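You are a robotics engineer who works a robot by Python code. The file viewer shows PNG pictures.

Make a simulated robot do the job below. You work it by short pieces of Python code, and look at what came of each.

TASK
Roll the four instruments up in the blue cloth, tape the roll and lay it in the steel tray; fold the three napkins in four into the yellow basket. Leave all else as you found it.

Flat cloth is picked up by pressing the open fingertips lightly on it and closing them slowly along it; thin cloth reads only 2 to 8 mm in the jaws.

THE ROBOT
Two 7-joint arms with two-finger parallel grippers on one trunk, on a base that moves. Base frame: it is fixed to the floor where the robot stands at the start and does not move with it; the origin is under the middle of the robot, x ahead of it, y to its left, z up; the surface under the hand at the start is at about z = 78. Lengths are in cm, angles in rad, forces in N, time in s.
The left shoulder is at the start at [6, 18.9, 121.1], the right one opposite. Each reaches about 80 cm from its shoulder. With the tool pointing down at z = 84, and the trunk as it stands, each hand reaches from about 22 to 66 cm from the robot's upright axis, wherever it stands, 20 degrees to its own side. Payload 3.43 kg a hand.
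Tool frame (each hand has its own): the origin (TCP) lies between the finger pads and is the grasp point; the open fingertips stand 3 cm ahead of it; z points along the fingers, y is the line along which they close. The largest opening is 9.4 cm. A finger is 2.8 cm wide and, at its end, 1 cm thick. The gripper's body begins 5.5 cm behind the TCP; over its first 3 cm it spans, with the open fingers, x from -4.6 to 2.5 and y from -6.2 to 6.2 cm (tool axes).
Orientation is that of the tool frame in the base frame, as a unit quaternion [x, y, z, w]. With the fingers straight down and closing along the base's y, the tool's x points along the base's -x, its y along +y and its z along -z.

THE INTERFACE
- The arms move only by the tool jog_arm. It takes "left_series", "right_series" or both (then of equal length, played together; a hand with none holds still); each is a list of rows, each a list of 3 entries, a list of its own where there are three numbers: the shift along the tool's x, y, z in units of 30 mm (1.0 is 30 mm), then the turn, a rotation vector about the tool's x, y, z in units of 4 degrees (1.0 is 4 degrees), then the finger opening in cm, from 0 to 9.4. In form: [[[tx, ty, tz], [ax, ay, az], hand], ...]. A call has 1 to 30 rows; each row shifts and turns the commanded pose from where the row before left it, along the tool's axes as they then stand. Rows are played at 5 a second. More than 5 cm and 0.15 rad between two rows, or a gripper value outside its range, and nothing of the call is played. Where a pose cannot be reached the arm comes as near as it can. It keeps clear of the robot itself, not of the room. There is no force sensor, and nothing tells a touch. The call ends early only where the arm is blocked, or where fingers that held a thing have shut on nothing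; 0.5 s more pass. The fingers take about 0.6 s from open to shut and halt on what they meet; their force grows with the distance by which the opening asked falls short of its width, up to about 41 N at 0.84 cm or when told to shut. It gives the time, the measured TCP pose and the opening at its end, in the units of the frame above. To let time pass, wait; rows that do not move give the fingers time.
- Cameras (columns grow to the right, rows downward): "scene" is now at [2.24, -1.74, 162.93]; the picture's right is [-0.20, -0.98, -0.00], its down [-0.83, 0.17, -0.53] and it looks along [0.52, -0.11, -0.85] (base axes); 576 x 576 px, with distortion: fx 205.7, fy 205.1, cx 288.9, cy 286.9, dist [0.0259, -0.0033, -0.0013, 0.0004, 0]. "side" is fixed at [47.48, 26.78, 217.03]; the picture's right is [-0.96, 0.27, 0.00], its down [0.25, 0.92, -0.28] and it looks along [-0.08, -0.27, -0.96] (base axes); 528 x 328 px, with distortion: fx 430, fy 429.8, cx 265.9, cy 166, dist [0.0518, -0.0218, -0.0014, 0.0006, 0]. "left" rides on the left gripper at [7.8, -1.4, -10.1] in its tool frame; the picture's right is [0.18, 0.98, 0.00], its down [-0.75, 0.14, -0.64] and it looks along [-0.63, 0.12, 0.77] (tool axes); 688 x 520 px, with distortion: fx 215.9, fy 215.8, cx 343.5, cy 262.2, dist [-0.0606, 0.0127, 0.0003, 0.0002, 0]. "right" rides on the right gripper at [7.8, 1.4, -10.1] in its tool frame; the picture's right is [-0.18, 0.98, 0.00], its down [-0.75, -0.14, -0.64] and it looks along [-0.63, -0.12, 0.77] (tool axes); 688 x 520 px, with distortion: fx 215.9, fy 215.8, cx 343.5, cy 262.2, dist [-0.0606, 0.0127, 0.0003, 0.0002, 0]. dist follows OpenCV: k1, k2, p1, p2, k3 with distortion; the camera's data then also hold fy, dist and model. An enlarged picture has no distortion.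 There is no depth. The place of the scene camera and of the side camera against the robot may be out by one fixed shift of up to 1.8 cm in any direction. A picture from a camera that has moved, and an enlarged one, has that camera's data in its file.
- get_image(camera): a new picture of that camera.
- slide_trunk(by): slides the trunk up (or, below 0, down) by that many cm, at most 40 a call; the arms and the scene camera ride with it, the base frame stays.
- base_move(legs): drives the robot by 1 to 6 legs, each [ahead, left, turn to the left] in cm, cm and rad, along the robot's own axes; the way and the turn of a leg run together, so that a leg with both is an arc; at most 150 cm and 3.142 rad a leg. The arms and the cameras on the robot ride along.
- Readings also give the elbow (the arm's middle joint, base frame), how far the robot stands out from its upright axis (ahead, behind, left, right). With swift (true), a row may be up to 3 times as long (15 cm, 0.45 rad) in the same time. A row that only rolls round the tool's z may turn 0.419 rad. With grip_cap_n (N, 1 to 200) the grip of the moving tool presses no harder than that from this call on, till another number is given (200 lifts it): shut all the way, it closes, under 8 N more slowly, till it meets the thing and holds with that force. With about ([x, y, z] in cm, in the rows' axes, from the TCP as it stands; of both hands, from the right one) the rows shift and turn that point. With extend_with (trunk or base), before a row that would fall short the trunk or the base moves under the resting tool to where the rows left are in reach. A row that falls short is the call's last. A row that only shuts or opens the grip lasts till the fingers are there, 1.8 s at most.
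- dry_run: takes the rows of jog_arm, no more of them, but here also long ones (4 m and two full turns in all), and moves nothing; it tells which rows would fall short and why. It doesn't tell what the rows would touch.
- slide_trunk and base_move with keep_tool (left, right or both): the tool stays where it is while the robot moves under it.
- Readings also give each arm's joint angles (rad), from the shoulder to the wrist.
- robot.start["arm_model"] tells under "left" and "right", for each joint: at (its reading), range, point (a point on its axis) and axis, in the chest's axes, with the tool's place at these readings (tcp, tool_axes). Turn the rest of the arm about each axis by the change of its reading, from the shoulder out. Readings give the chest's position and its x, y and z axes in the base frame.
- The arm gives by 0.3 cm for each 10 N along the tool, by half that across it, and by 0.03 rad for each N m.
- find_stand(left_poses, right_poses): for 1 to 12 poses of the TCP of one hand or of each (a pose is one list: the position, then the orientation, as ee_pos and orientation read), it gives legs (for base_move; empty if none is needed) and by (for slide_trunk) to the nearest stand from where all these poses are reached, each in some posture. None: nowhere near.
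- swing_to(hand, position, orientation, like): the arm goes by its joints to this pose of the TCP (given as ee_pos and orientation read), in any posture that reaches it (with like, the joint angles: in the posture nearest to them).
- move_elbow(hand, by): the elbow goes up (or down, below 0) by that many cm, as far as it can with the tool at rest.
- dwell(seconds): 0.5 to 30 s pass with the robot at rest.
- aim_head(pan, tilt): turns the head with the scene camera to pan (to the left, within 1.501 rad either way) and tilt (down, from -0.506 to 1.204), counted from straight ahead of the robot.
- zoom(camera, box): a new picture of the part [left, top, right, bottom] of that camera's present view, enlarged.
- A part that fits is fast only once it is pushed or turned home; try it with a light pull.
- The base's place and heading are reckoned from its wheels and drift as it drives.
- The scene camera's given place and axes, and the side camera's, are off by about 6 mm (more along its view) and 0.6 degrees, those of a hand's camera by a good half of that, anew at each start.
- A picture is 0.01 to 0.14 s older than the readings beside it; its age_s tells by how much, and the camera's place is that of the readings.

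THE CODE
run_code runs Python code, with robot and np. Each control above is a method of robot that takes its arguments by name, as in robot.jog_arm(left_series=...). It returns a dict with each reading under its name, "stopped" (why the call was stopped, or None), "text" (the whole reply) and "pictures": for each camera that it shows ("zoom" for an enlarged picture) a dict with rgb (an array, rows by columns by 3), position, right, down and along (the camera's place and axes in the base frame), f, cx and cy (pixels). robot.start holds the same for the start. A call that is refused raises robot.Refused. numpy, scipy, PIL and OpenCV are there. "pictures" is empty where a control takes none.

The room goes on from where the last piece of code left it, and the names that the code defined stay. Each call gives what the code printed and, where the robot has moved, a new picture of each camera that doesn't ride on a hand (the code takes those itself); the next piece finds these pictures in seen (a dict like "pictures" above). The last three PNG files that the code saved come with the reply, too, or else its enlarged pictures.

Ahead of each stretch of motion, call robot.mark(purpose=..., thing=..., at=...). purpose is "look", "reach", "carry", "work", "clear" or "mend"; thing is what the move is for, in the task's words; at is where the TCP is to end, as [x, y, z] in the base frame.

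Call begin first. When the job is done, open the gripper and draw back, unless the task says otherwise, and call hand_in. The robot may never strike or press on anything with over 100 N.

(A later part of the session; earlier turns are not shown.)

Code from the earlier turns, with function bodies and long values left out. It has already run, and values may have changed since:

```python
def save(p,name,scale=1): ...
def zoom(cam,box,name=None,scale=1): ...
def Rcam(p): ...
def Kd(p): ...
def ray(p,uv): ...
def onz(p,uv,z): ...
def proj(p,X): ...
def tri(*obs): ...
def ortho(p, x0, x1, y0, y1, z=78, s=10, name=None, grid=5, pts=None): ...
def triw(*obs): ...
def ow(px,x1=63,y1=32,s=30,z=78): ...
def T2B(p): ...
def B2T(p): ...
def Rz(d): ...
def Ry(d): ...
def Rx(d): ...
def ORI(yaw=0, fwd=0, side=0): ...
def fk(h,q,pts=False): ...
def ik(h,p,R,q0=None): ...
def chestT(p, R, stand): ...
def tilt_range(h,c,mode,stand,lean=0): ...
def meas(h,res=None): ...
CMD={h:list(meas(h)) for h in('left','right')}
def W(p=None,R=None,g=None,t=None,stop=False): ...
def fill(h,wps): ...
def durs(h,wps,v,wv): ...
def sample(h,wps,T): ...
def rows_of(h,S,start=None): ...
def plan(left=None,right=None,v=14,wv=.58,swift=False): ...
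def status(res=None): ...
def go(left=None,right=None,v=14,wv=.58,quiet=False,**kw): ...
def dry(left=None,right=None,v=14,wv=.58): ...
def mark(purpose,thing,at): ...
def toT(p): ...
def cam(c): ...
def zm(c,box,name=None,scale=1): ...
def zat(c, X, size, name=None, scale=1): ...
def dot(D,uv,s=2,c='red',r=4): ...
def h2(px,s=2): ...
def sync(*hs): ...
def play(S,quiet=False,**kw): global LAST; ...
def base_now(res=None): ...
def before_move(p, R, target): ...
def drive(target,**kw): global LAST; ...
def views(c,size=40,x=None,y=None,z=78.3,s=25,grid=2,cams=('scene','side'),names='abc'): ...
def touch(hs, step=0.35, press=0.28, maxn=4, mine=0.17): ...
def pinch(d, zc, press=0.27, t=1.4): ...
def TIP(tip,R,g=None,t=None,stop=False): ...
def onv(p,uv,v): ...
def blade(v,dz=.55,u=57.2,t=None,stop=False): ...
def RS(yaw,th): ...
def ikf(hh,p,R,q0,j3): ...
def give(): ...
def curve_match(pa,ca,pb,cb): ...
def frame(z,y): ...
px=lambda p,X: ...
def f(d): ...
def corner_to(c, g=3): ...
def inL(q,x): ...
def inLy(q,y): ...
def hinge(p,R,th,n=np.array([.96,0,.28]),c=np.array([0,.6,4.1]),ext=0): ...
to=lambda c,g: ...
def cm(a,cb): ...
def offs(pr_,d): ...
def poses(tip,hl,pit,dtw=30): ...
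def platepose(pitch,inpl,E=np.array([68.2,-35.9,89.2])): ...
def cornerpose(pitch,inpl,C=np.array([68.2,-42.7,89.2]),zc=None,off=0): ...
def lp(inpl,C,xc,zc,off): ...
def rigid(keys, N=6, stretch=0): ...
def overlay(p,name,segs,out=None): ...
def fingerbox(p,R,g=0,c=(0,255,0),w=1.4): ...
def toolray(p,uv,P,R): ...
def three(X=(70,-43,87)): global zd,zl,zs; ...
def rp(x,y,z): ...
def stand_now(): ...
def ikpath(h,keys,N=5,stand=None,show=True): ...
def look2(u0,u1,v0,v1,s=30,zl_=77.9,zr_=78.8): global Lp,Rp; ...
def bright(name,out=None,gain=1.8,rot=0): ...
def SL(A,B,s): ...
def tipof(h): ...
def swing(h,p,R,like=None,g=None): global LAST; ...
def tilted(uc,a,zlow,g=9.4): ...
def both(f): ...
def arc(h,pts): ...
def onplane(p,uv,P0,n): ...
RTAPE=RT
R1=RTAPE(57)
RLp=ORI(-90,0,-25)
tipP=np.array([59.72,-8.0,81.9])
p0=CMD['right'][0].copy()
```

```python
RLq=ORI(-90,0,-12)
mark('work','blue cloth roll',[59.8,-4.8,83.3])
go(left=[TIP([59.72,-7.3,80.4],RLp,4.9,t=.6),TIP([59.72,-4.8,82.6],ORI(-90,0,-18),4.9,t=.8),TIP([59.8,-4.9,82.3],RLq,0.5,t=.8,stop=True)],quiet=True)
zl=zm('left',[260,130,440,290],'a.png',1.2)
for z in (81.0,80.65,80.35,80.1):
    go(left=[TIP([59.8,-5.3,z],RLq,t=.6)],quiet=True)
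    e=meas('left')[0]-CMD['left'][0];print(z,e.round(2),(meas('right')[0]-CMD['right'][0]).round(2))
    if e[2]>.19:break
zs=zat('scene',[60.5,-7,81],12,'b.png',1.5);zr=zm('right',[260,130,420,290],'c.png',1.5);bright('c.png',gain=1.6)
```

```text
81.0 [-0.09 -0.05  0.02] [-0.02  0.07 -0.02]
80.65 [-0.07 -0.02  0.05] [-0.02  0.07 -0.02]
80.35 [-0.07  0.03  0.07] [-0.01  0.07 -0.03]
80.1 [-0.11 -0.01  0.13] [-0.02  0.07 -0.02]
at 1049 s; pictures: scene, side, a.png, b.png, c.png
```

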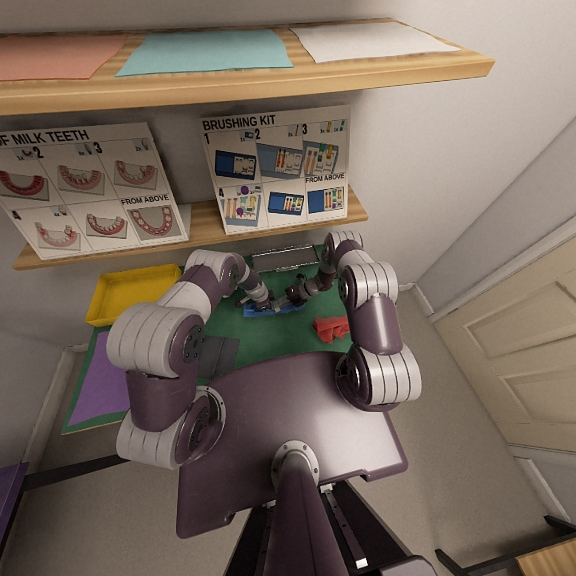

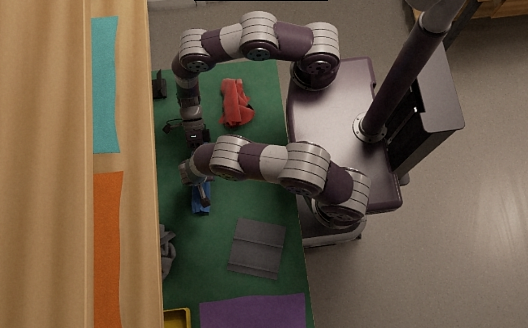

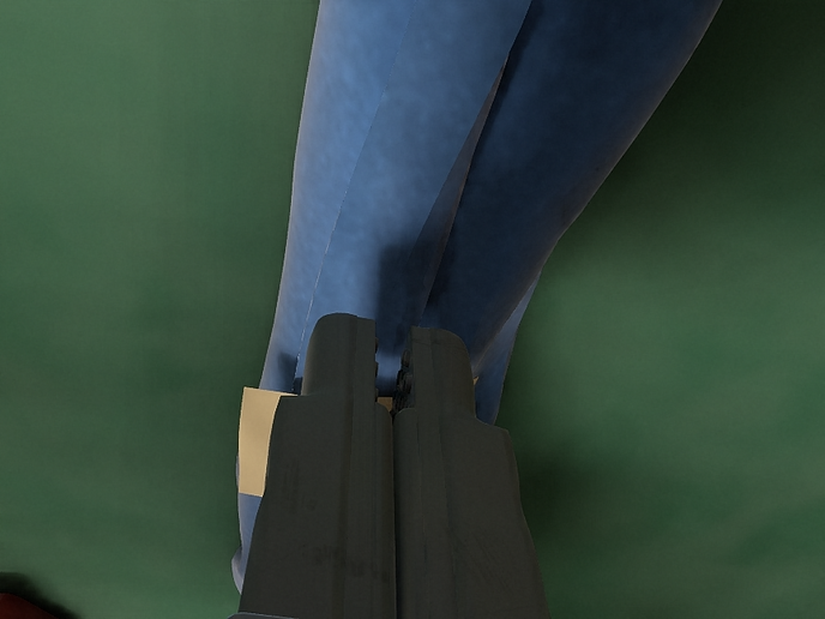

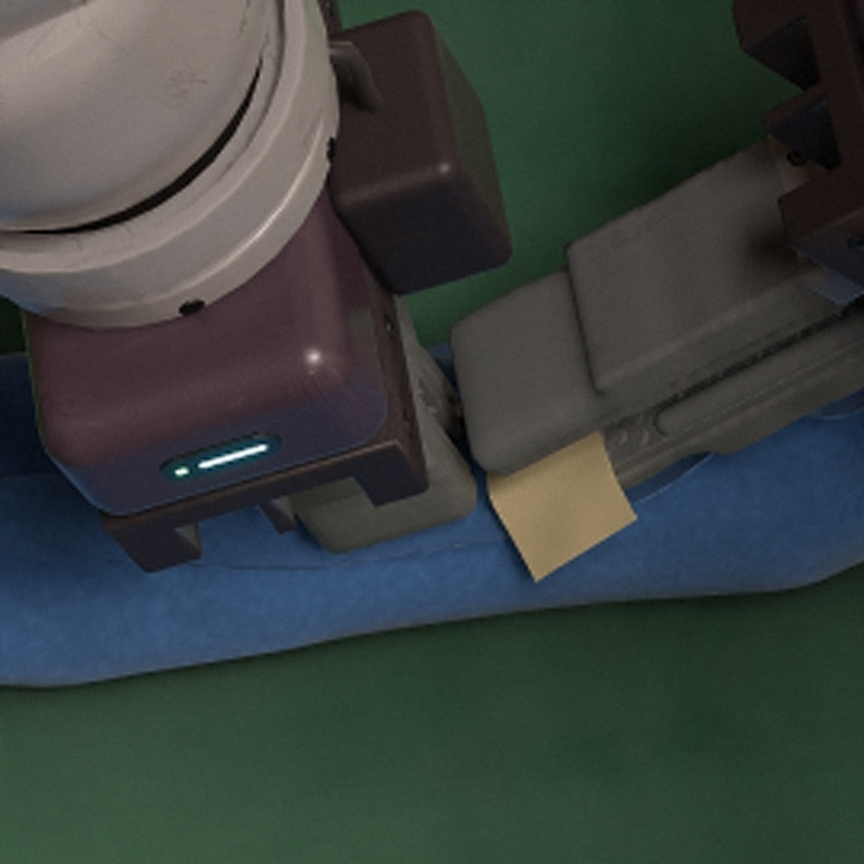

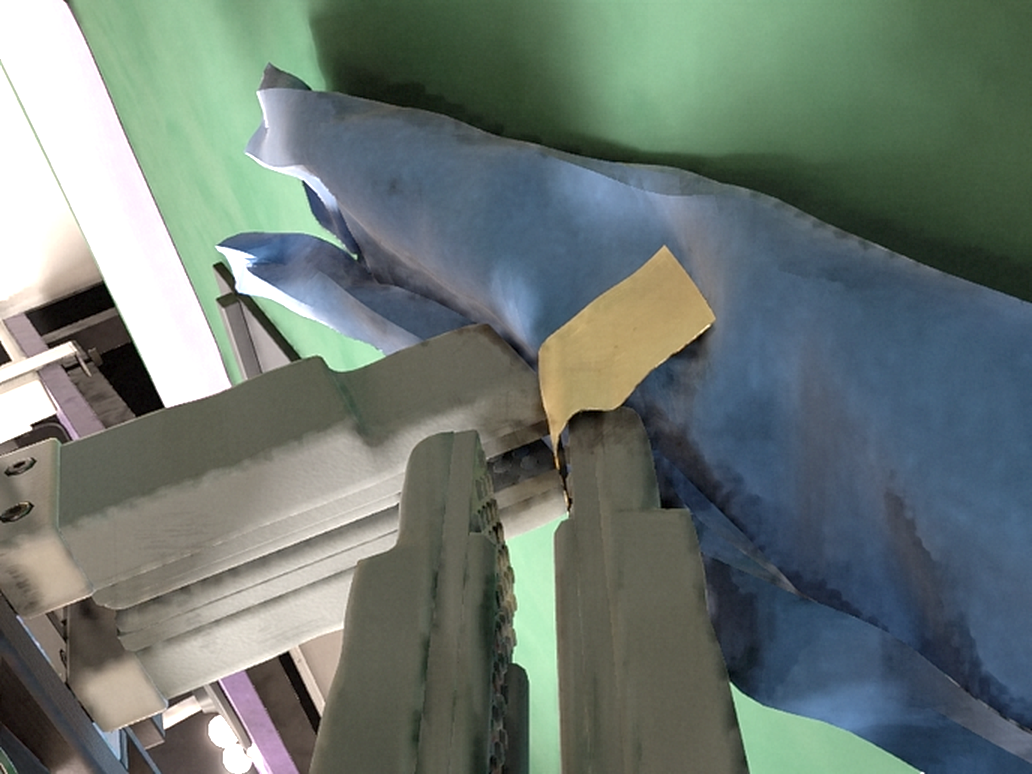

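```python
RLq=ORI(-90,0,-9)
p1=CMD['right'][0].copy()
mark('work','tape',[59.7,-5.9,83.1])
go(left=[TIP([59.7,-5.3,81.4],RLq,t=.8),TIP([59.65,-6.35,81.4],RLq,t=.6,stop=True)],right=[W(p1+R1@[0,.35,0]-[0,0,.2],None,0.5,t=.8),W(t=.6)],quiet=True)
zr=zm('right',[260,130,420,290],'a.png',1.2);bright('a.png',gain=1.6)
for z in (80.7,80.35,80.1,79.9):
    go(left=[TIP([59.65,-6.35,z],RLq,t=.6)],quiet=True)
    e=meas('left')[0]-CMD['left'][0];print(z,e.round(2),(meas('right')[0]-CMD['right'][0]).round(2))
    if e[2]>.22:break
zs=zat('scene',[60.5,-7,81],12,'b.png',1.5);zr=zm('right',[260,130,420,290],'c.png',1.5);bright('c.png',gain=1.6)
```

```text
80.7 [-0.06  0.26  0.23] [ 0.01 -0.24  0.03]
at 1052 s; pictures: scene, side, a.png, b.png, c.png
```

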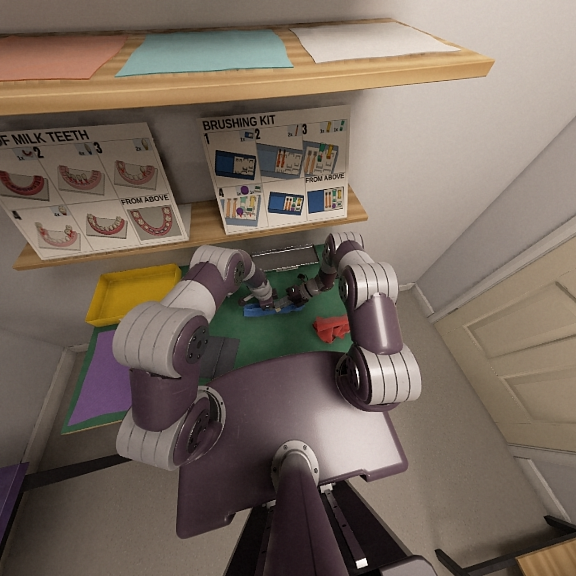

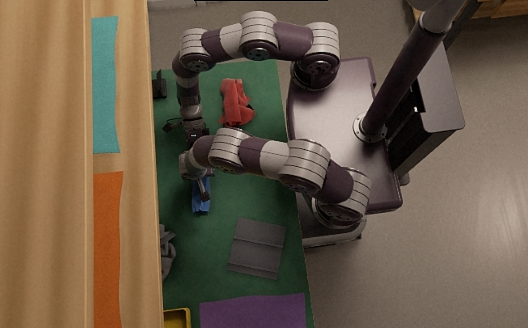

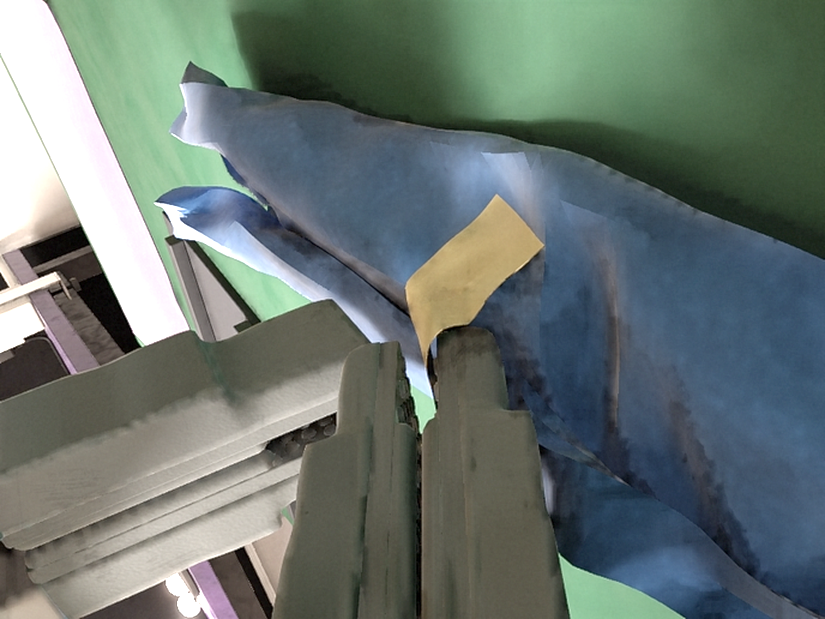

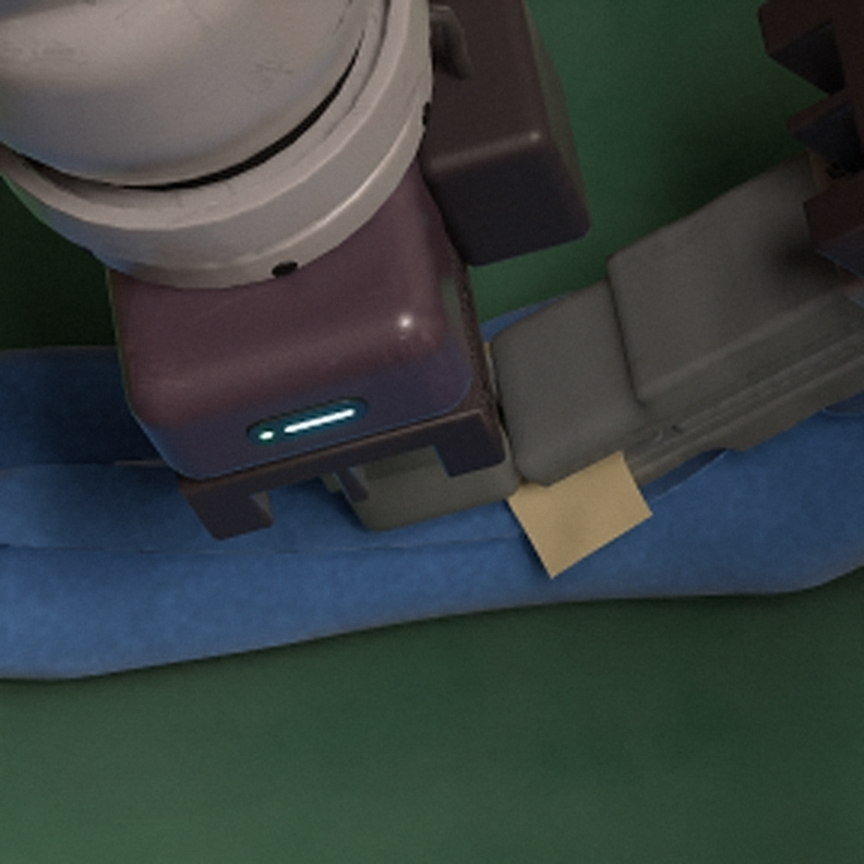

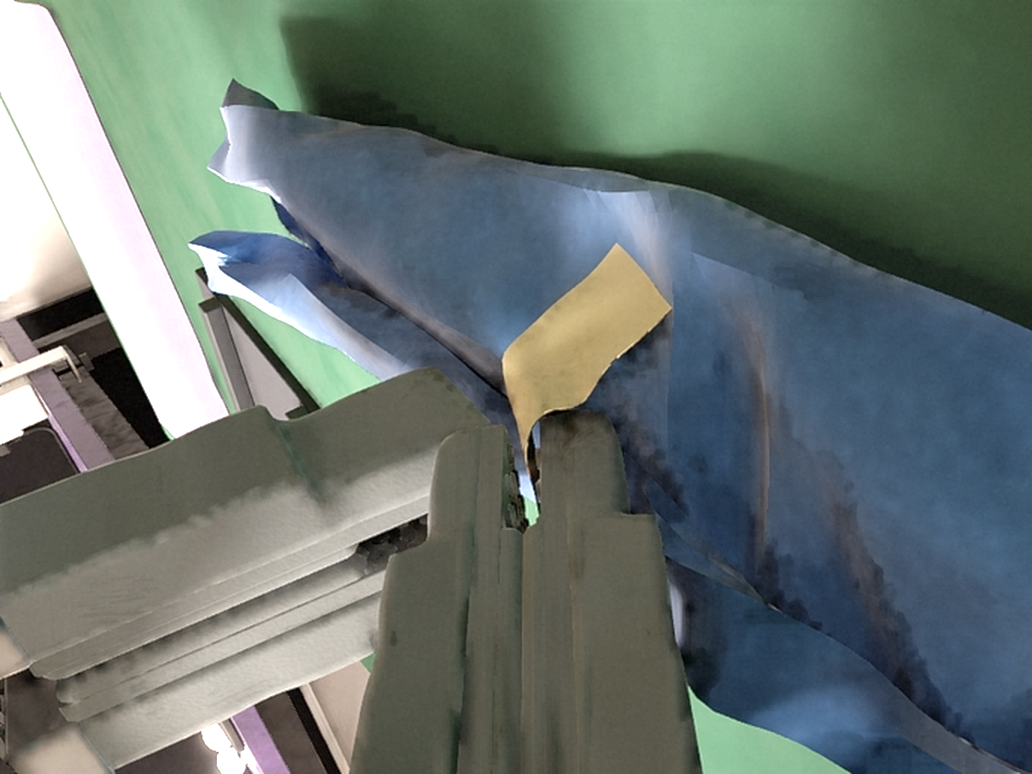

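```python
mark('clear','tape',[58,9,88])
go(left=[TIP([59.65,-5.6,81.4],RLq,t=.4),TIP([59.3,-2,84],ORI(-90,0,-9),t=.6),TIP([58,8,85.5],ORI(-90,0,-14),2.9,t=1.0)])
print(tipof('right'))
def RTf(th,f): return Ry(-f)@RTAPE(th)
for f in (0,5):
  for thE in (8,4,0):
    wr=[TIP([60.65,-8.25-.4*(57-th)/57,80.85+np.sin(np.radians(th))],RTf(th,f*(57-th)/57),0,t=.6) for th in (45,33,22,13,thE)]
    print(f,thE,end=' ');r_=dry(right=wr)
ikpath('right',[(w['p'],w['R']) for w in wr],1)
zl=zm('left',[260,130,440,290],'a.png',1.2)
```

```text
l p [57.94  8.77 88.45] err [-0.06  0.04  0.04] aerr 0.003 g 2.9 q [-0.02  0.36  1.18  1.24  0.62  0.43 -2.12] elb [ 45.  14. 133.]
r p [ 60.69 -10.55  83.4 ] err [0.04 0.08 0.06] aerr 0.006 g 0.49 q [ 0.12  1.2   0.5   1.29 -1.79 -1.02 -1.39] elb [ 53. -27. 121.]
t 1053.9 stopped None base [16.59, -6.47, -0.137] chest [16.64, -6.7, 120.53]
[60.65       -8.10926741 81.70630807]
0 8 15 rows; every row is in reach
0 4 15 rows; every row is in reach
0 0 15 rows; right hand would fall short: row 15 (row 15: joint 5 at its end (1 is at the shoulder); short by 0.1 cm and 0.052 rad; another posture of the arm reaches the last pose; with extend_with the robot looks for a place from which the rows are in reach)
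5 8 15 rows; every row is in reach
5 4 15 rows; every row is in reach
5 0 15 rows; right hand would fall short: row 15 (row 15: the arm can't take that pose from this posture; short by 0.1 cm and 0.052 rad; another posture of the arm reaches the last pose; with extend_with the robot looks for a place from which the rows are in reach)
r [ 60.6 -10.5  83.7] [ 0.05  1.07  0.53  1.39 -1.76 -0.8  -1.38] 0.0
r [ 60.6 -10.1  83.9] [-0.05  0.96  0.55  1.47 -1.71 -0.58 -1.34] 0.0
r [60.5 -9.6 84. ] [-0.15  0.91  0.52  1.54 -1.71 -0.38 -1.25] 0.0
r [60.5 -9.2 84. ] [-0.25  0.95  0.4   1.63 -1.79 -0.21 -1.09] 0.0
r [60.4 -8.6 83.8] [-0.38  1.16 -0.02  1.84 -0.37  0.09 -2.39] 0.0
at 1054 s; pictures: scene, side, a.png
```

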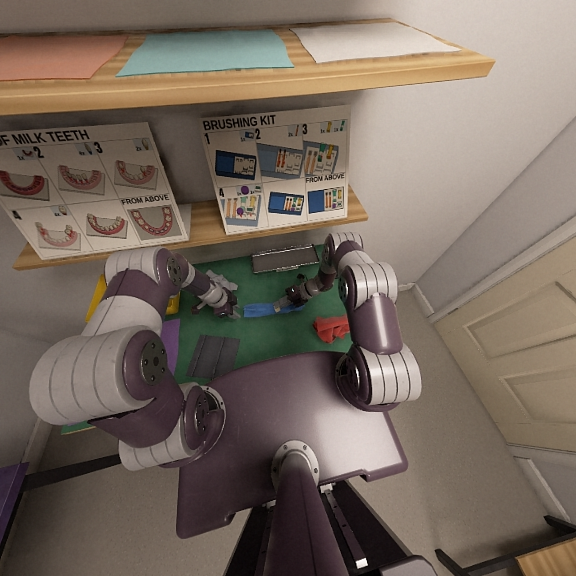

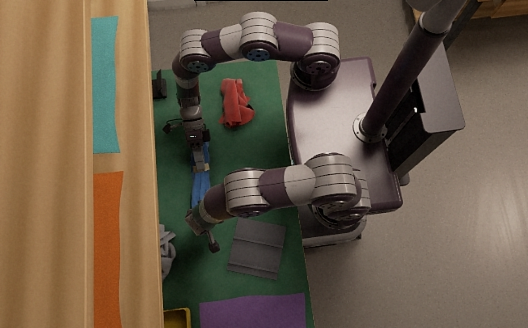

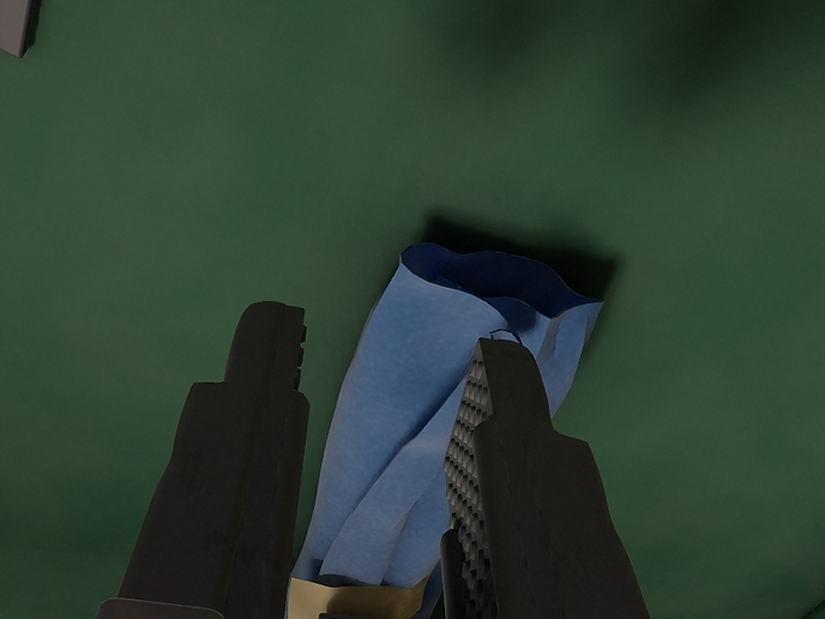

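```python
def tp(th,dz=0): return TIP([60.65,-8.3-.35*(57-th)/57,80.85+np.sin(np.radians(th))+dz],RTAPE(th),0,t=.6)
mark('work','tape',[60.65,-8.9,83.9])
go(right=[TIP([60.65,-8.28,81.62],R1,0,t=.4),tp(45),tp(33),tp(24)])
zl=zat('left',[59.7,-7.5,80.5],8,'a.png',1.5);bright('a.png',gain=1.3);zs=zat('scene',[60.5,-7,81],12,'b.png',1.5);zr=zm('right',[280,150,420,290],'c.png',1.5);bright('c.png',gain=1.6)
```

```text
l p [57.94  8.78 88.42] err [-0.06  0.05  0.01] aerr 0.002 g 2.9 q [-0.03  0.36  1.17  1.24  0.62  0.43 -2.12] elb [ 45.  14. 133.]
r p [60.73 -9.6  84.11] err [0.08 0.12 0.11] aerr 0.004 g 0.17 q [-0.14  0.95  0.47  1.53 -1.86 -0.44 -1.1 ] elb [ 52. -19. 129.]
t 1056.8 stopped None base [16.59, -6.47, -0.137] chest [16.65, -6.62, 120.53]
at 1057 s; pictures: scene, side, a.png, b.png, c.png
```

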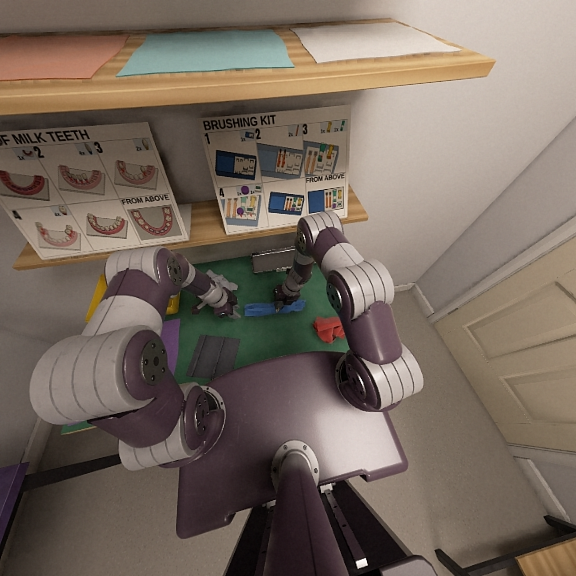

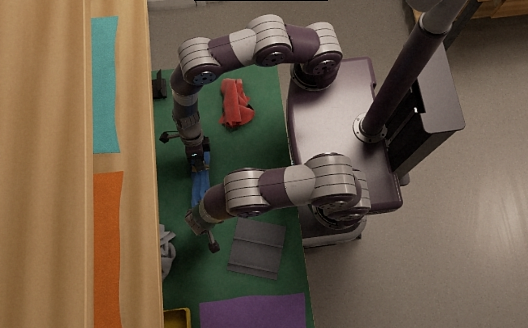

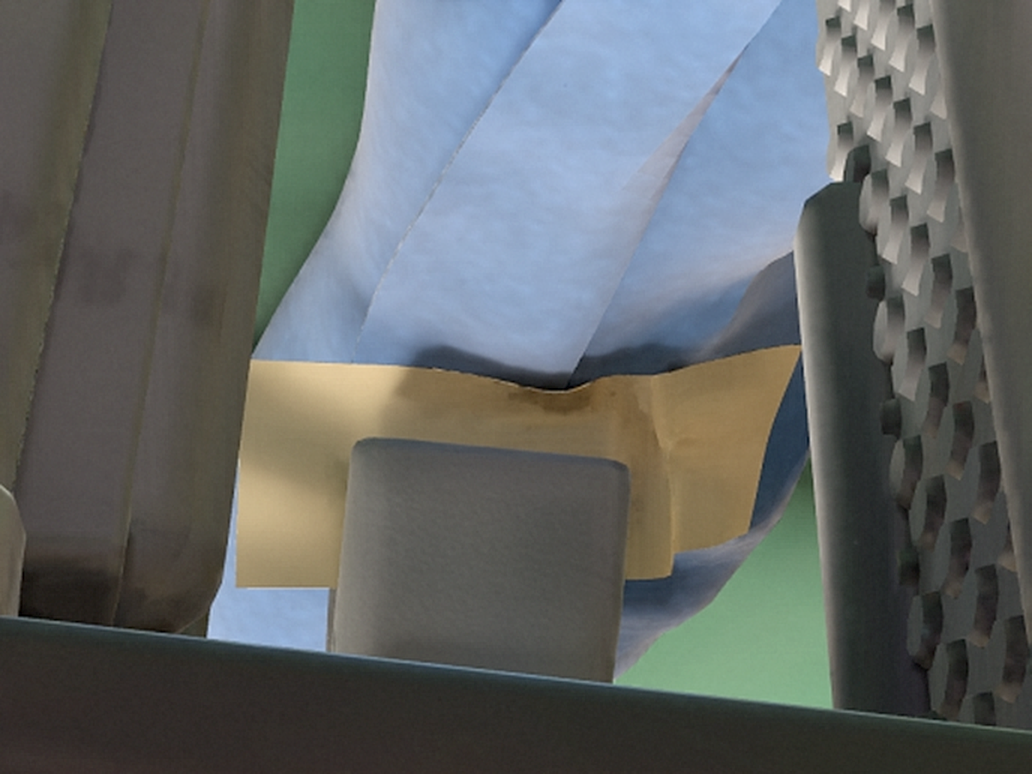

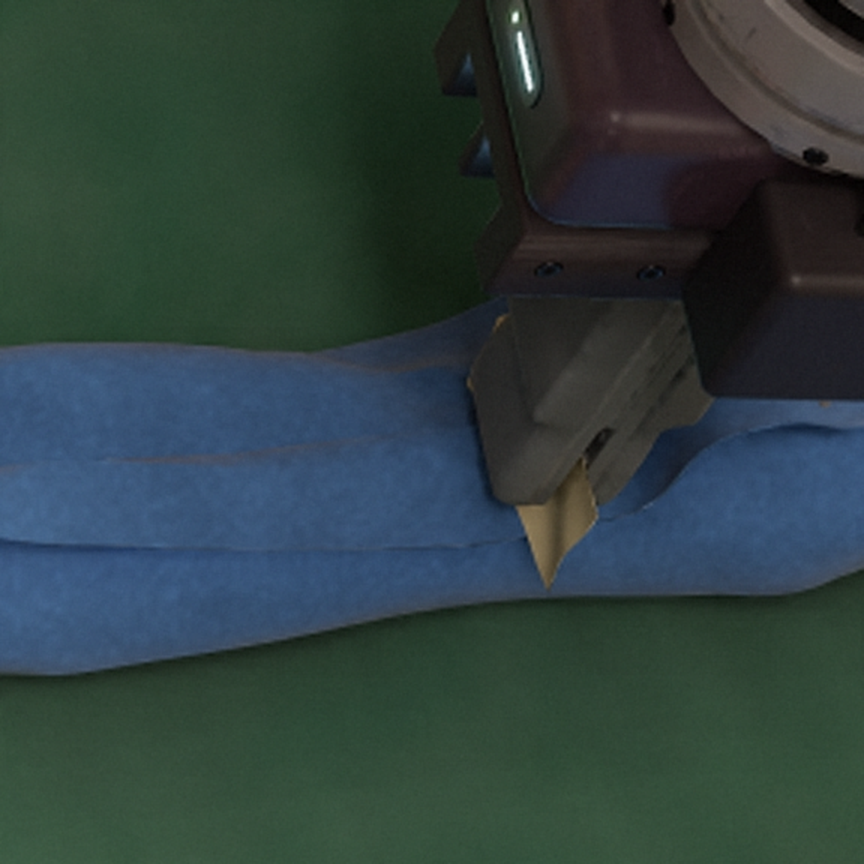

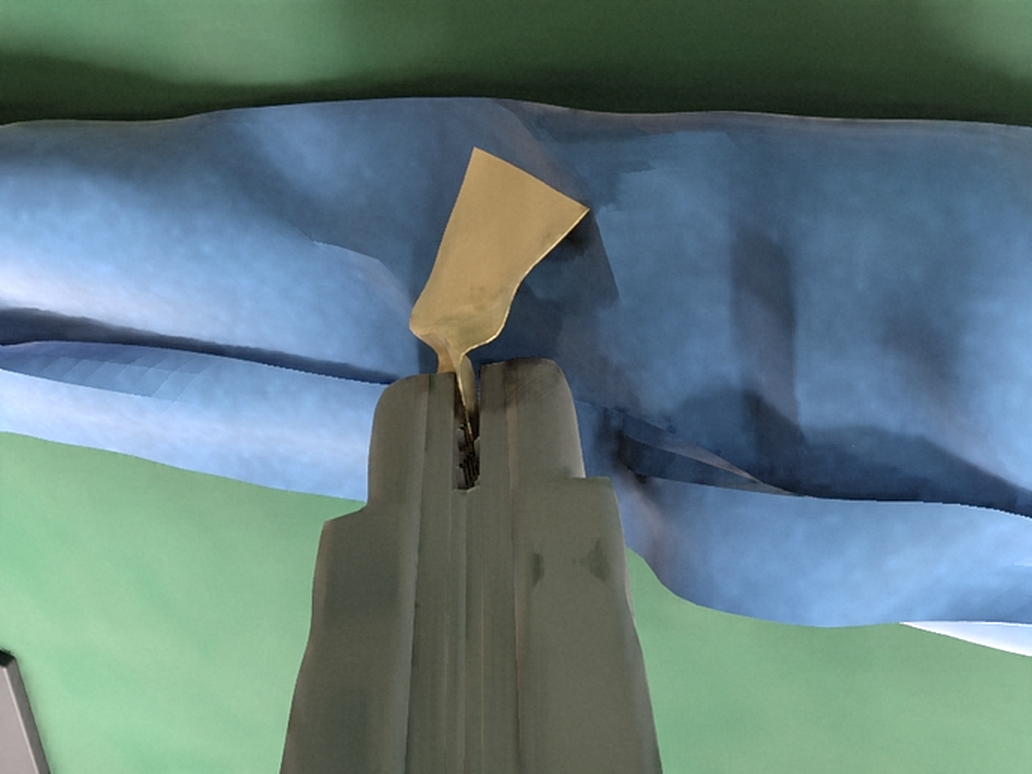

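```python
go(right=[TIP([60.6,-8.85,80.95],RTAPE(23),0,t=.6),TIP([60.6,-9.0,80.8],RTAPE(14),0,t=.6),TIP([60.6,-9.0,80.7],RTAPE(5),0,t=.8),W(t=.2)])
zl=zat('left',[59.7,-7.5,80.5],8,'a.png',1.5);bright('a.png',gain=1.3);zs=zat('scene',[60.5,-7,81],12,'b.png',1.5);zr=zm('right',[280,150,420,290],'c.png',1.5);bright('c.png',gain=1.6)
```

```text
l p [57.91  8.8  88.44] err [-0.09  0.08  0.03] aerr 0.002 g 2.9 q [-0.03  0.37  1.17  1.24  0.62  0.43 -2.12] elb [ 45.  14. 132.]
r p [60.8  -8.94 84.1 ] err [0.2  0.32 0.41] aerr 0.008 g 0.17 q [-0.32  1.13  0.03  1.76 -2.68 -0.2  -0.14] elb [ 52. -14. 130.]
t 1059.4 stopped None base [16.59, -6.47, -0.137] chest [16.55, -6.58, 120.55]
at 1059 s; pictures: scene, side, a.png, b.png, c.png
```

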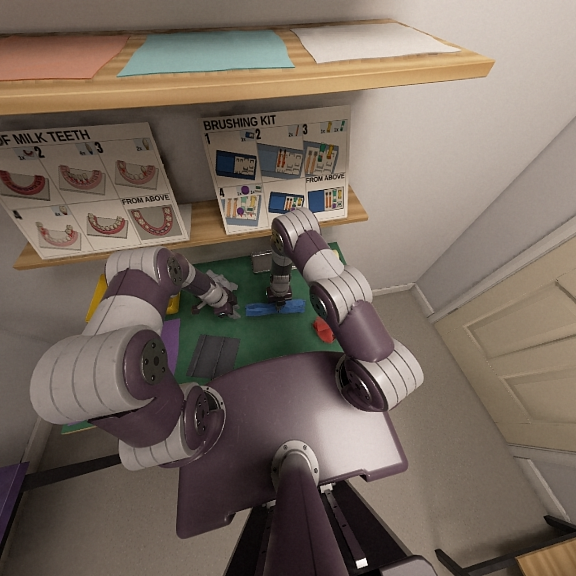

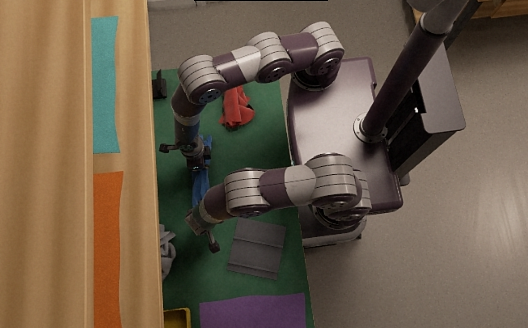

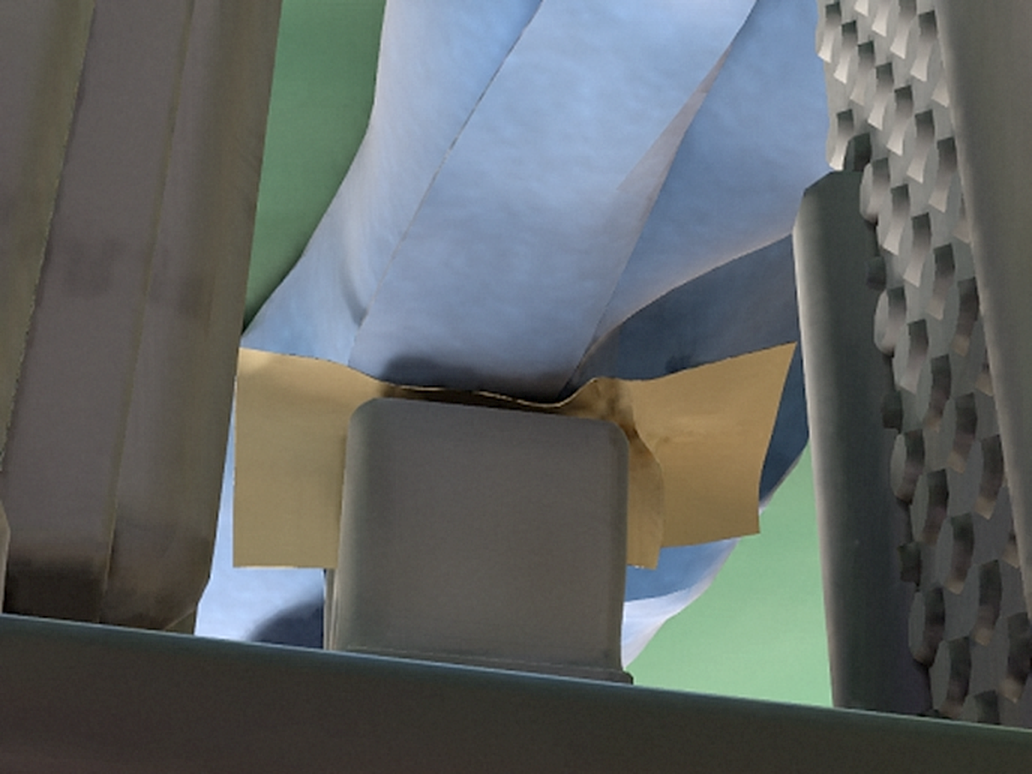

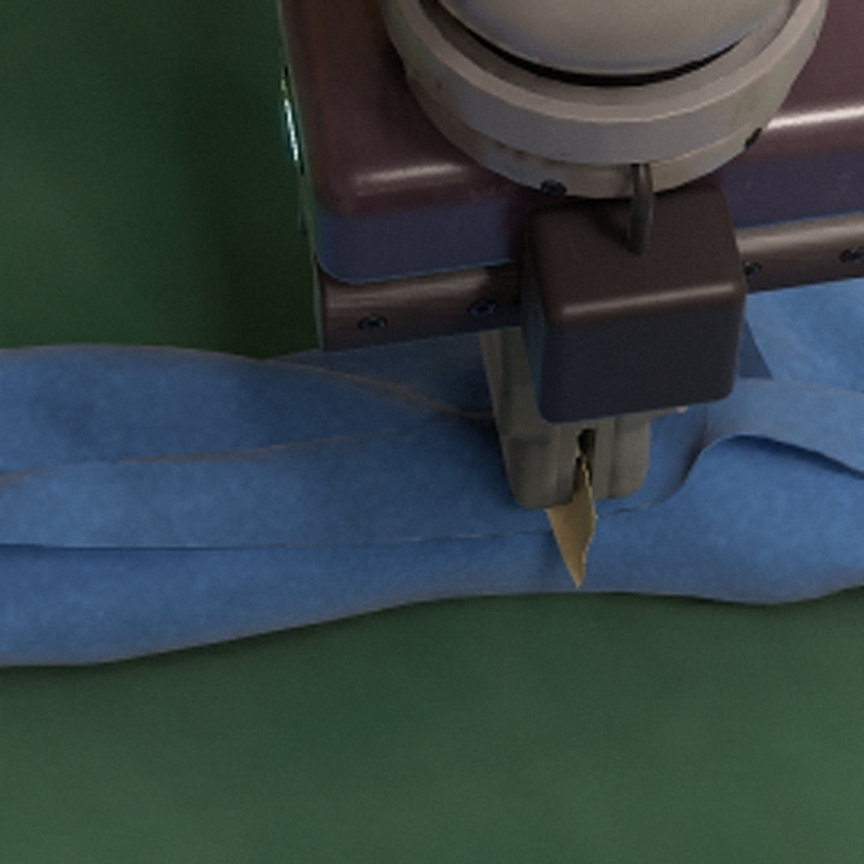

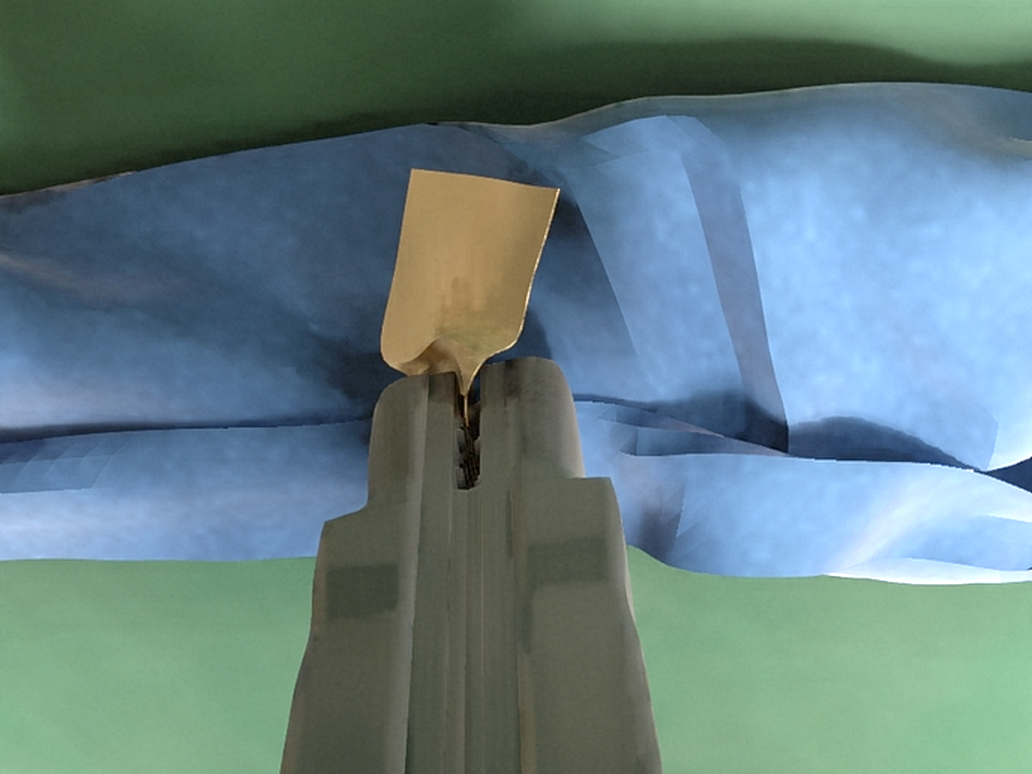

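```python
R4=RTAPE(4)
t0=np.array([60.72,-8.78,80.86])
go(right=[TIP(t0,R4,0,t=.6)],quiet=True);print((meas('right')[0]-CMD['right'][0]).round(2))
go(right=[TIP(t0+R4@[0,.15,0],R4,0.5,t=.4),TIP(t0+R4@[0,.55,0],R4,1.3,t=1.0),W(t=.2)])
zl=zat('left',[59.7,-7.5,80.5],8,'a.png',1.5);bright('a.png',gain=1.3);zs=zat('scene',[60.5,-7,81],12,'b.png',1.5);zr=zm('right',[280,150,420,290],'c.png',1.5);bright('c.png',gain=1.6)
```

```text
[0.12 0.19 0.32]
l p [57.9   8.81 88.46] err [-0.1   0.09  0.05] aerr 0.002 g 2.9 q [-0.03  0.36  1.17  1.24  0.62  0.43 -2.12] elb [ 45.  14. 133.]
r p [60.83 -9.31 84.06] err [0.11 0.23 0.25] aerr 0.005 g 1.35 q [-0.32  1.14  0.01  1.78 -2.78 -0.19 -0.03] elb [ 52. -14. 130.]
t 1062.5 stopped None base [16.59, -6.47, -0.137] chest [16.6, -6.58, 120.55]
at 1063 s; pictures: scene, side, a.png, b.png, c.png
```

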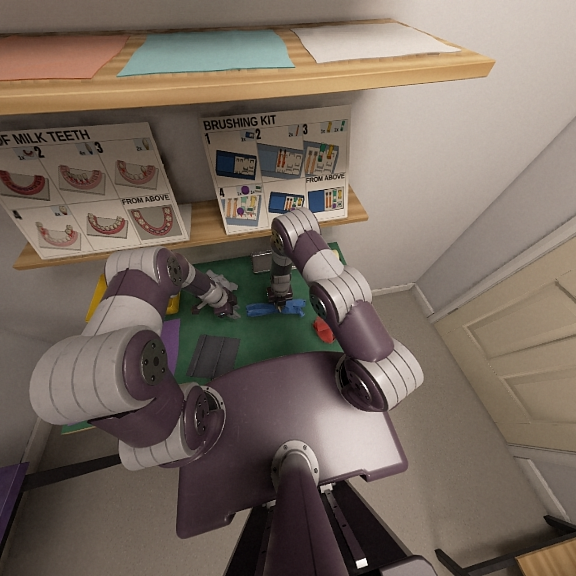

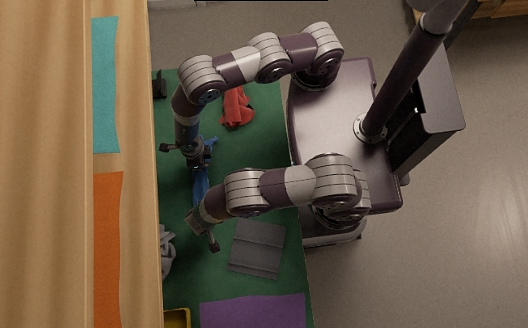

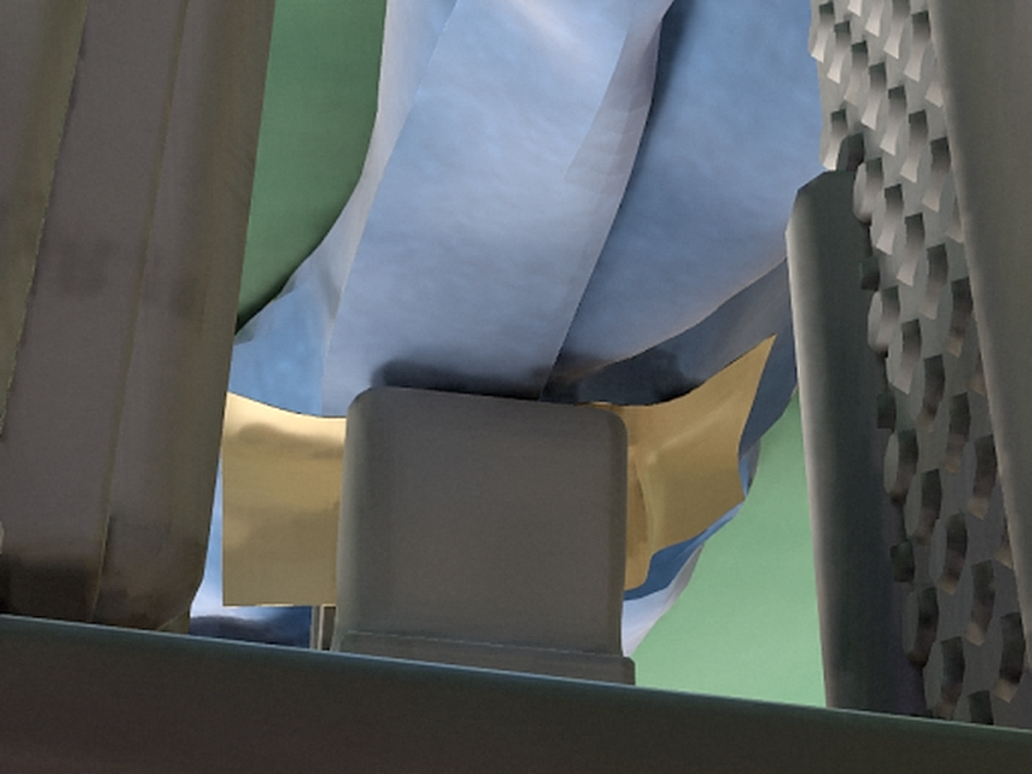

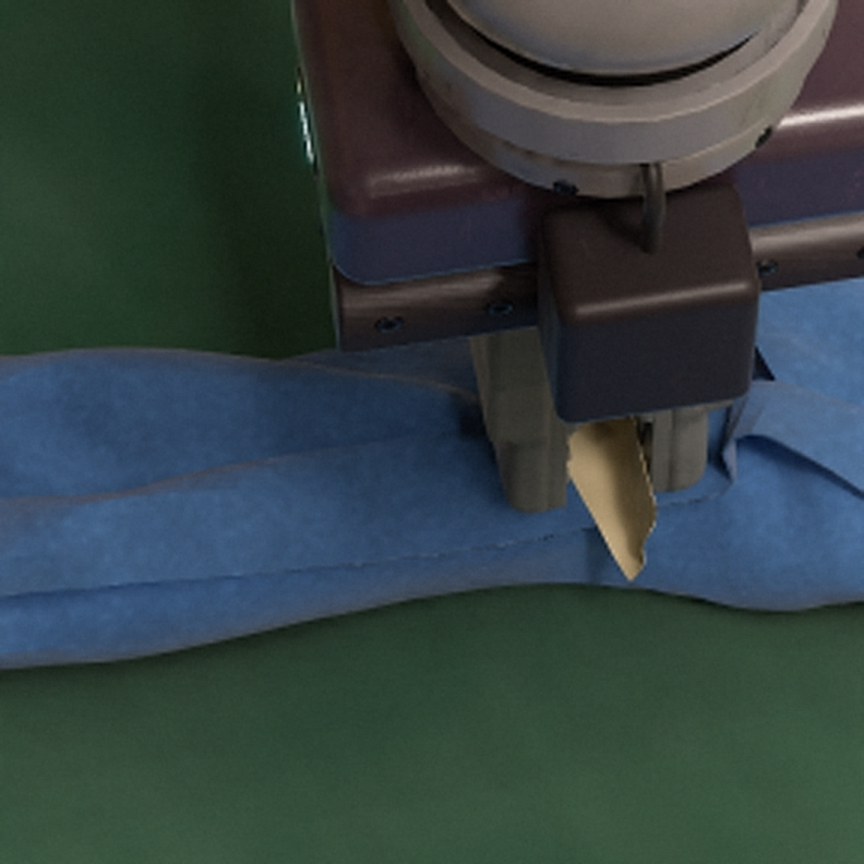

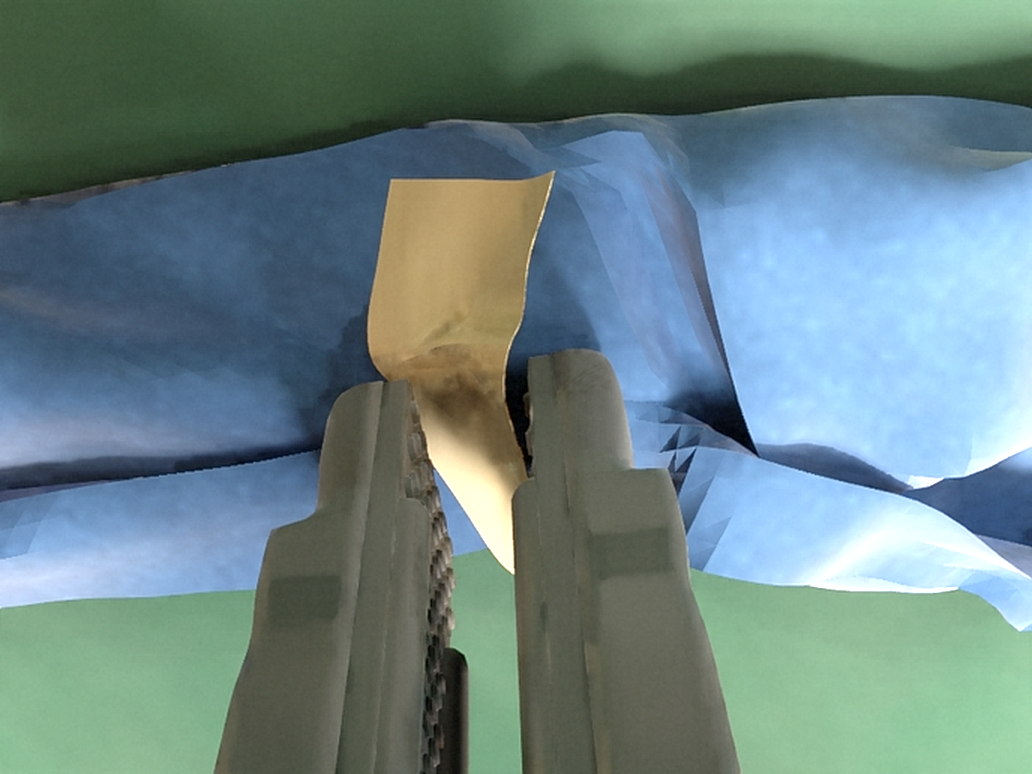

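```python
go(right=[TIP(t0+R4@[0,.95,0]+[.05,.1,.28],R4,2.3,t=1.0),W(t=.2)])
zs=zat('scene',[60,-6,80],32);ortho(zs,50,70,-25,11,z=80.3,s=30,name='a.png',grid=2)
zs=zat('scene',[60.5,-7,81],12,'b.png',1.5);zr=zm('right',[280,150,420,290],'c.png',1.5);bright('c.png',gain=1.6)
```

```text
l p [57.93  8.76 88.46] err [-0.07  0.04  0.05] aerr 0.002 g 2.9 q [-0.03  0.36  1.17  1.24  0.62  0.43 -2.12] elb [ 45.  14. 133.]
r p [60.79 -9.7  84.12] err [0.02 0.14 0.05] aerr 0.003 g 2.05 q [-0.31  1.14  0.01  1.78 -2.8  -0.19 -0.03] elb [ 52. -14. 131.]
t 1064.5 stopped None base [16.59, -6.47, -0.137] chest [16.67, -6.64, 120.53]
at 1065 s; pictures: scene, side, a.png, b.png, c.png
```

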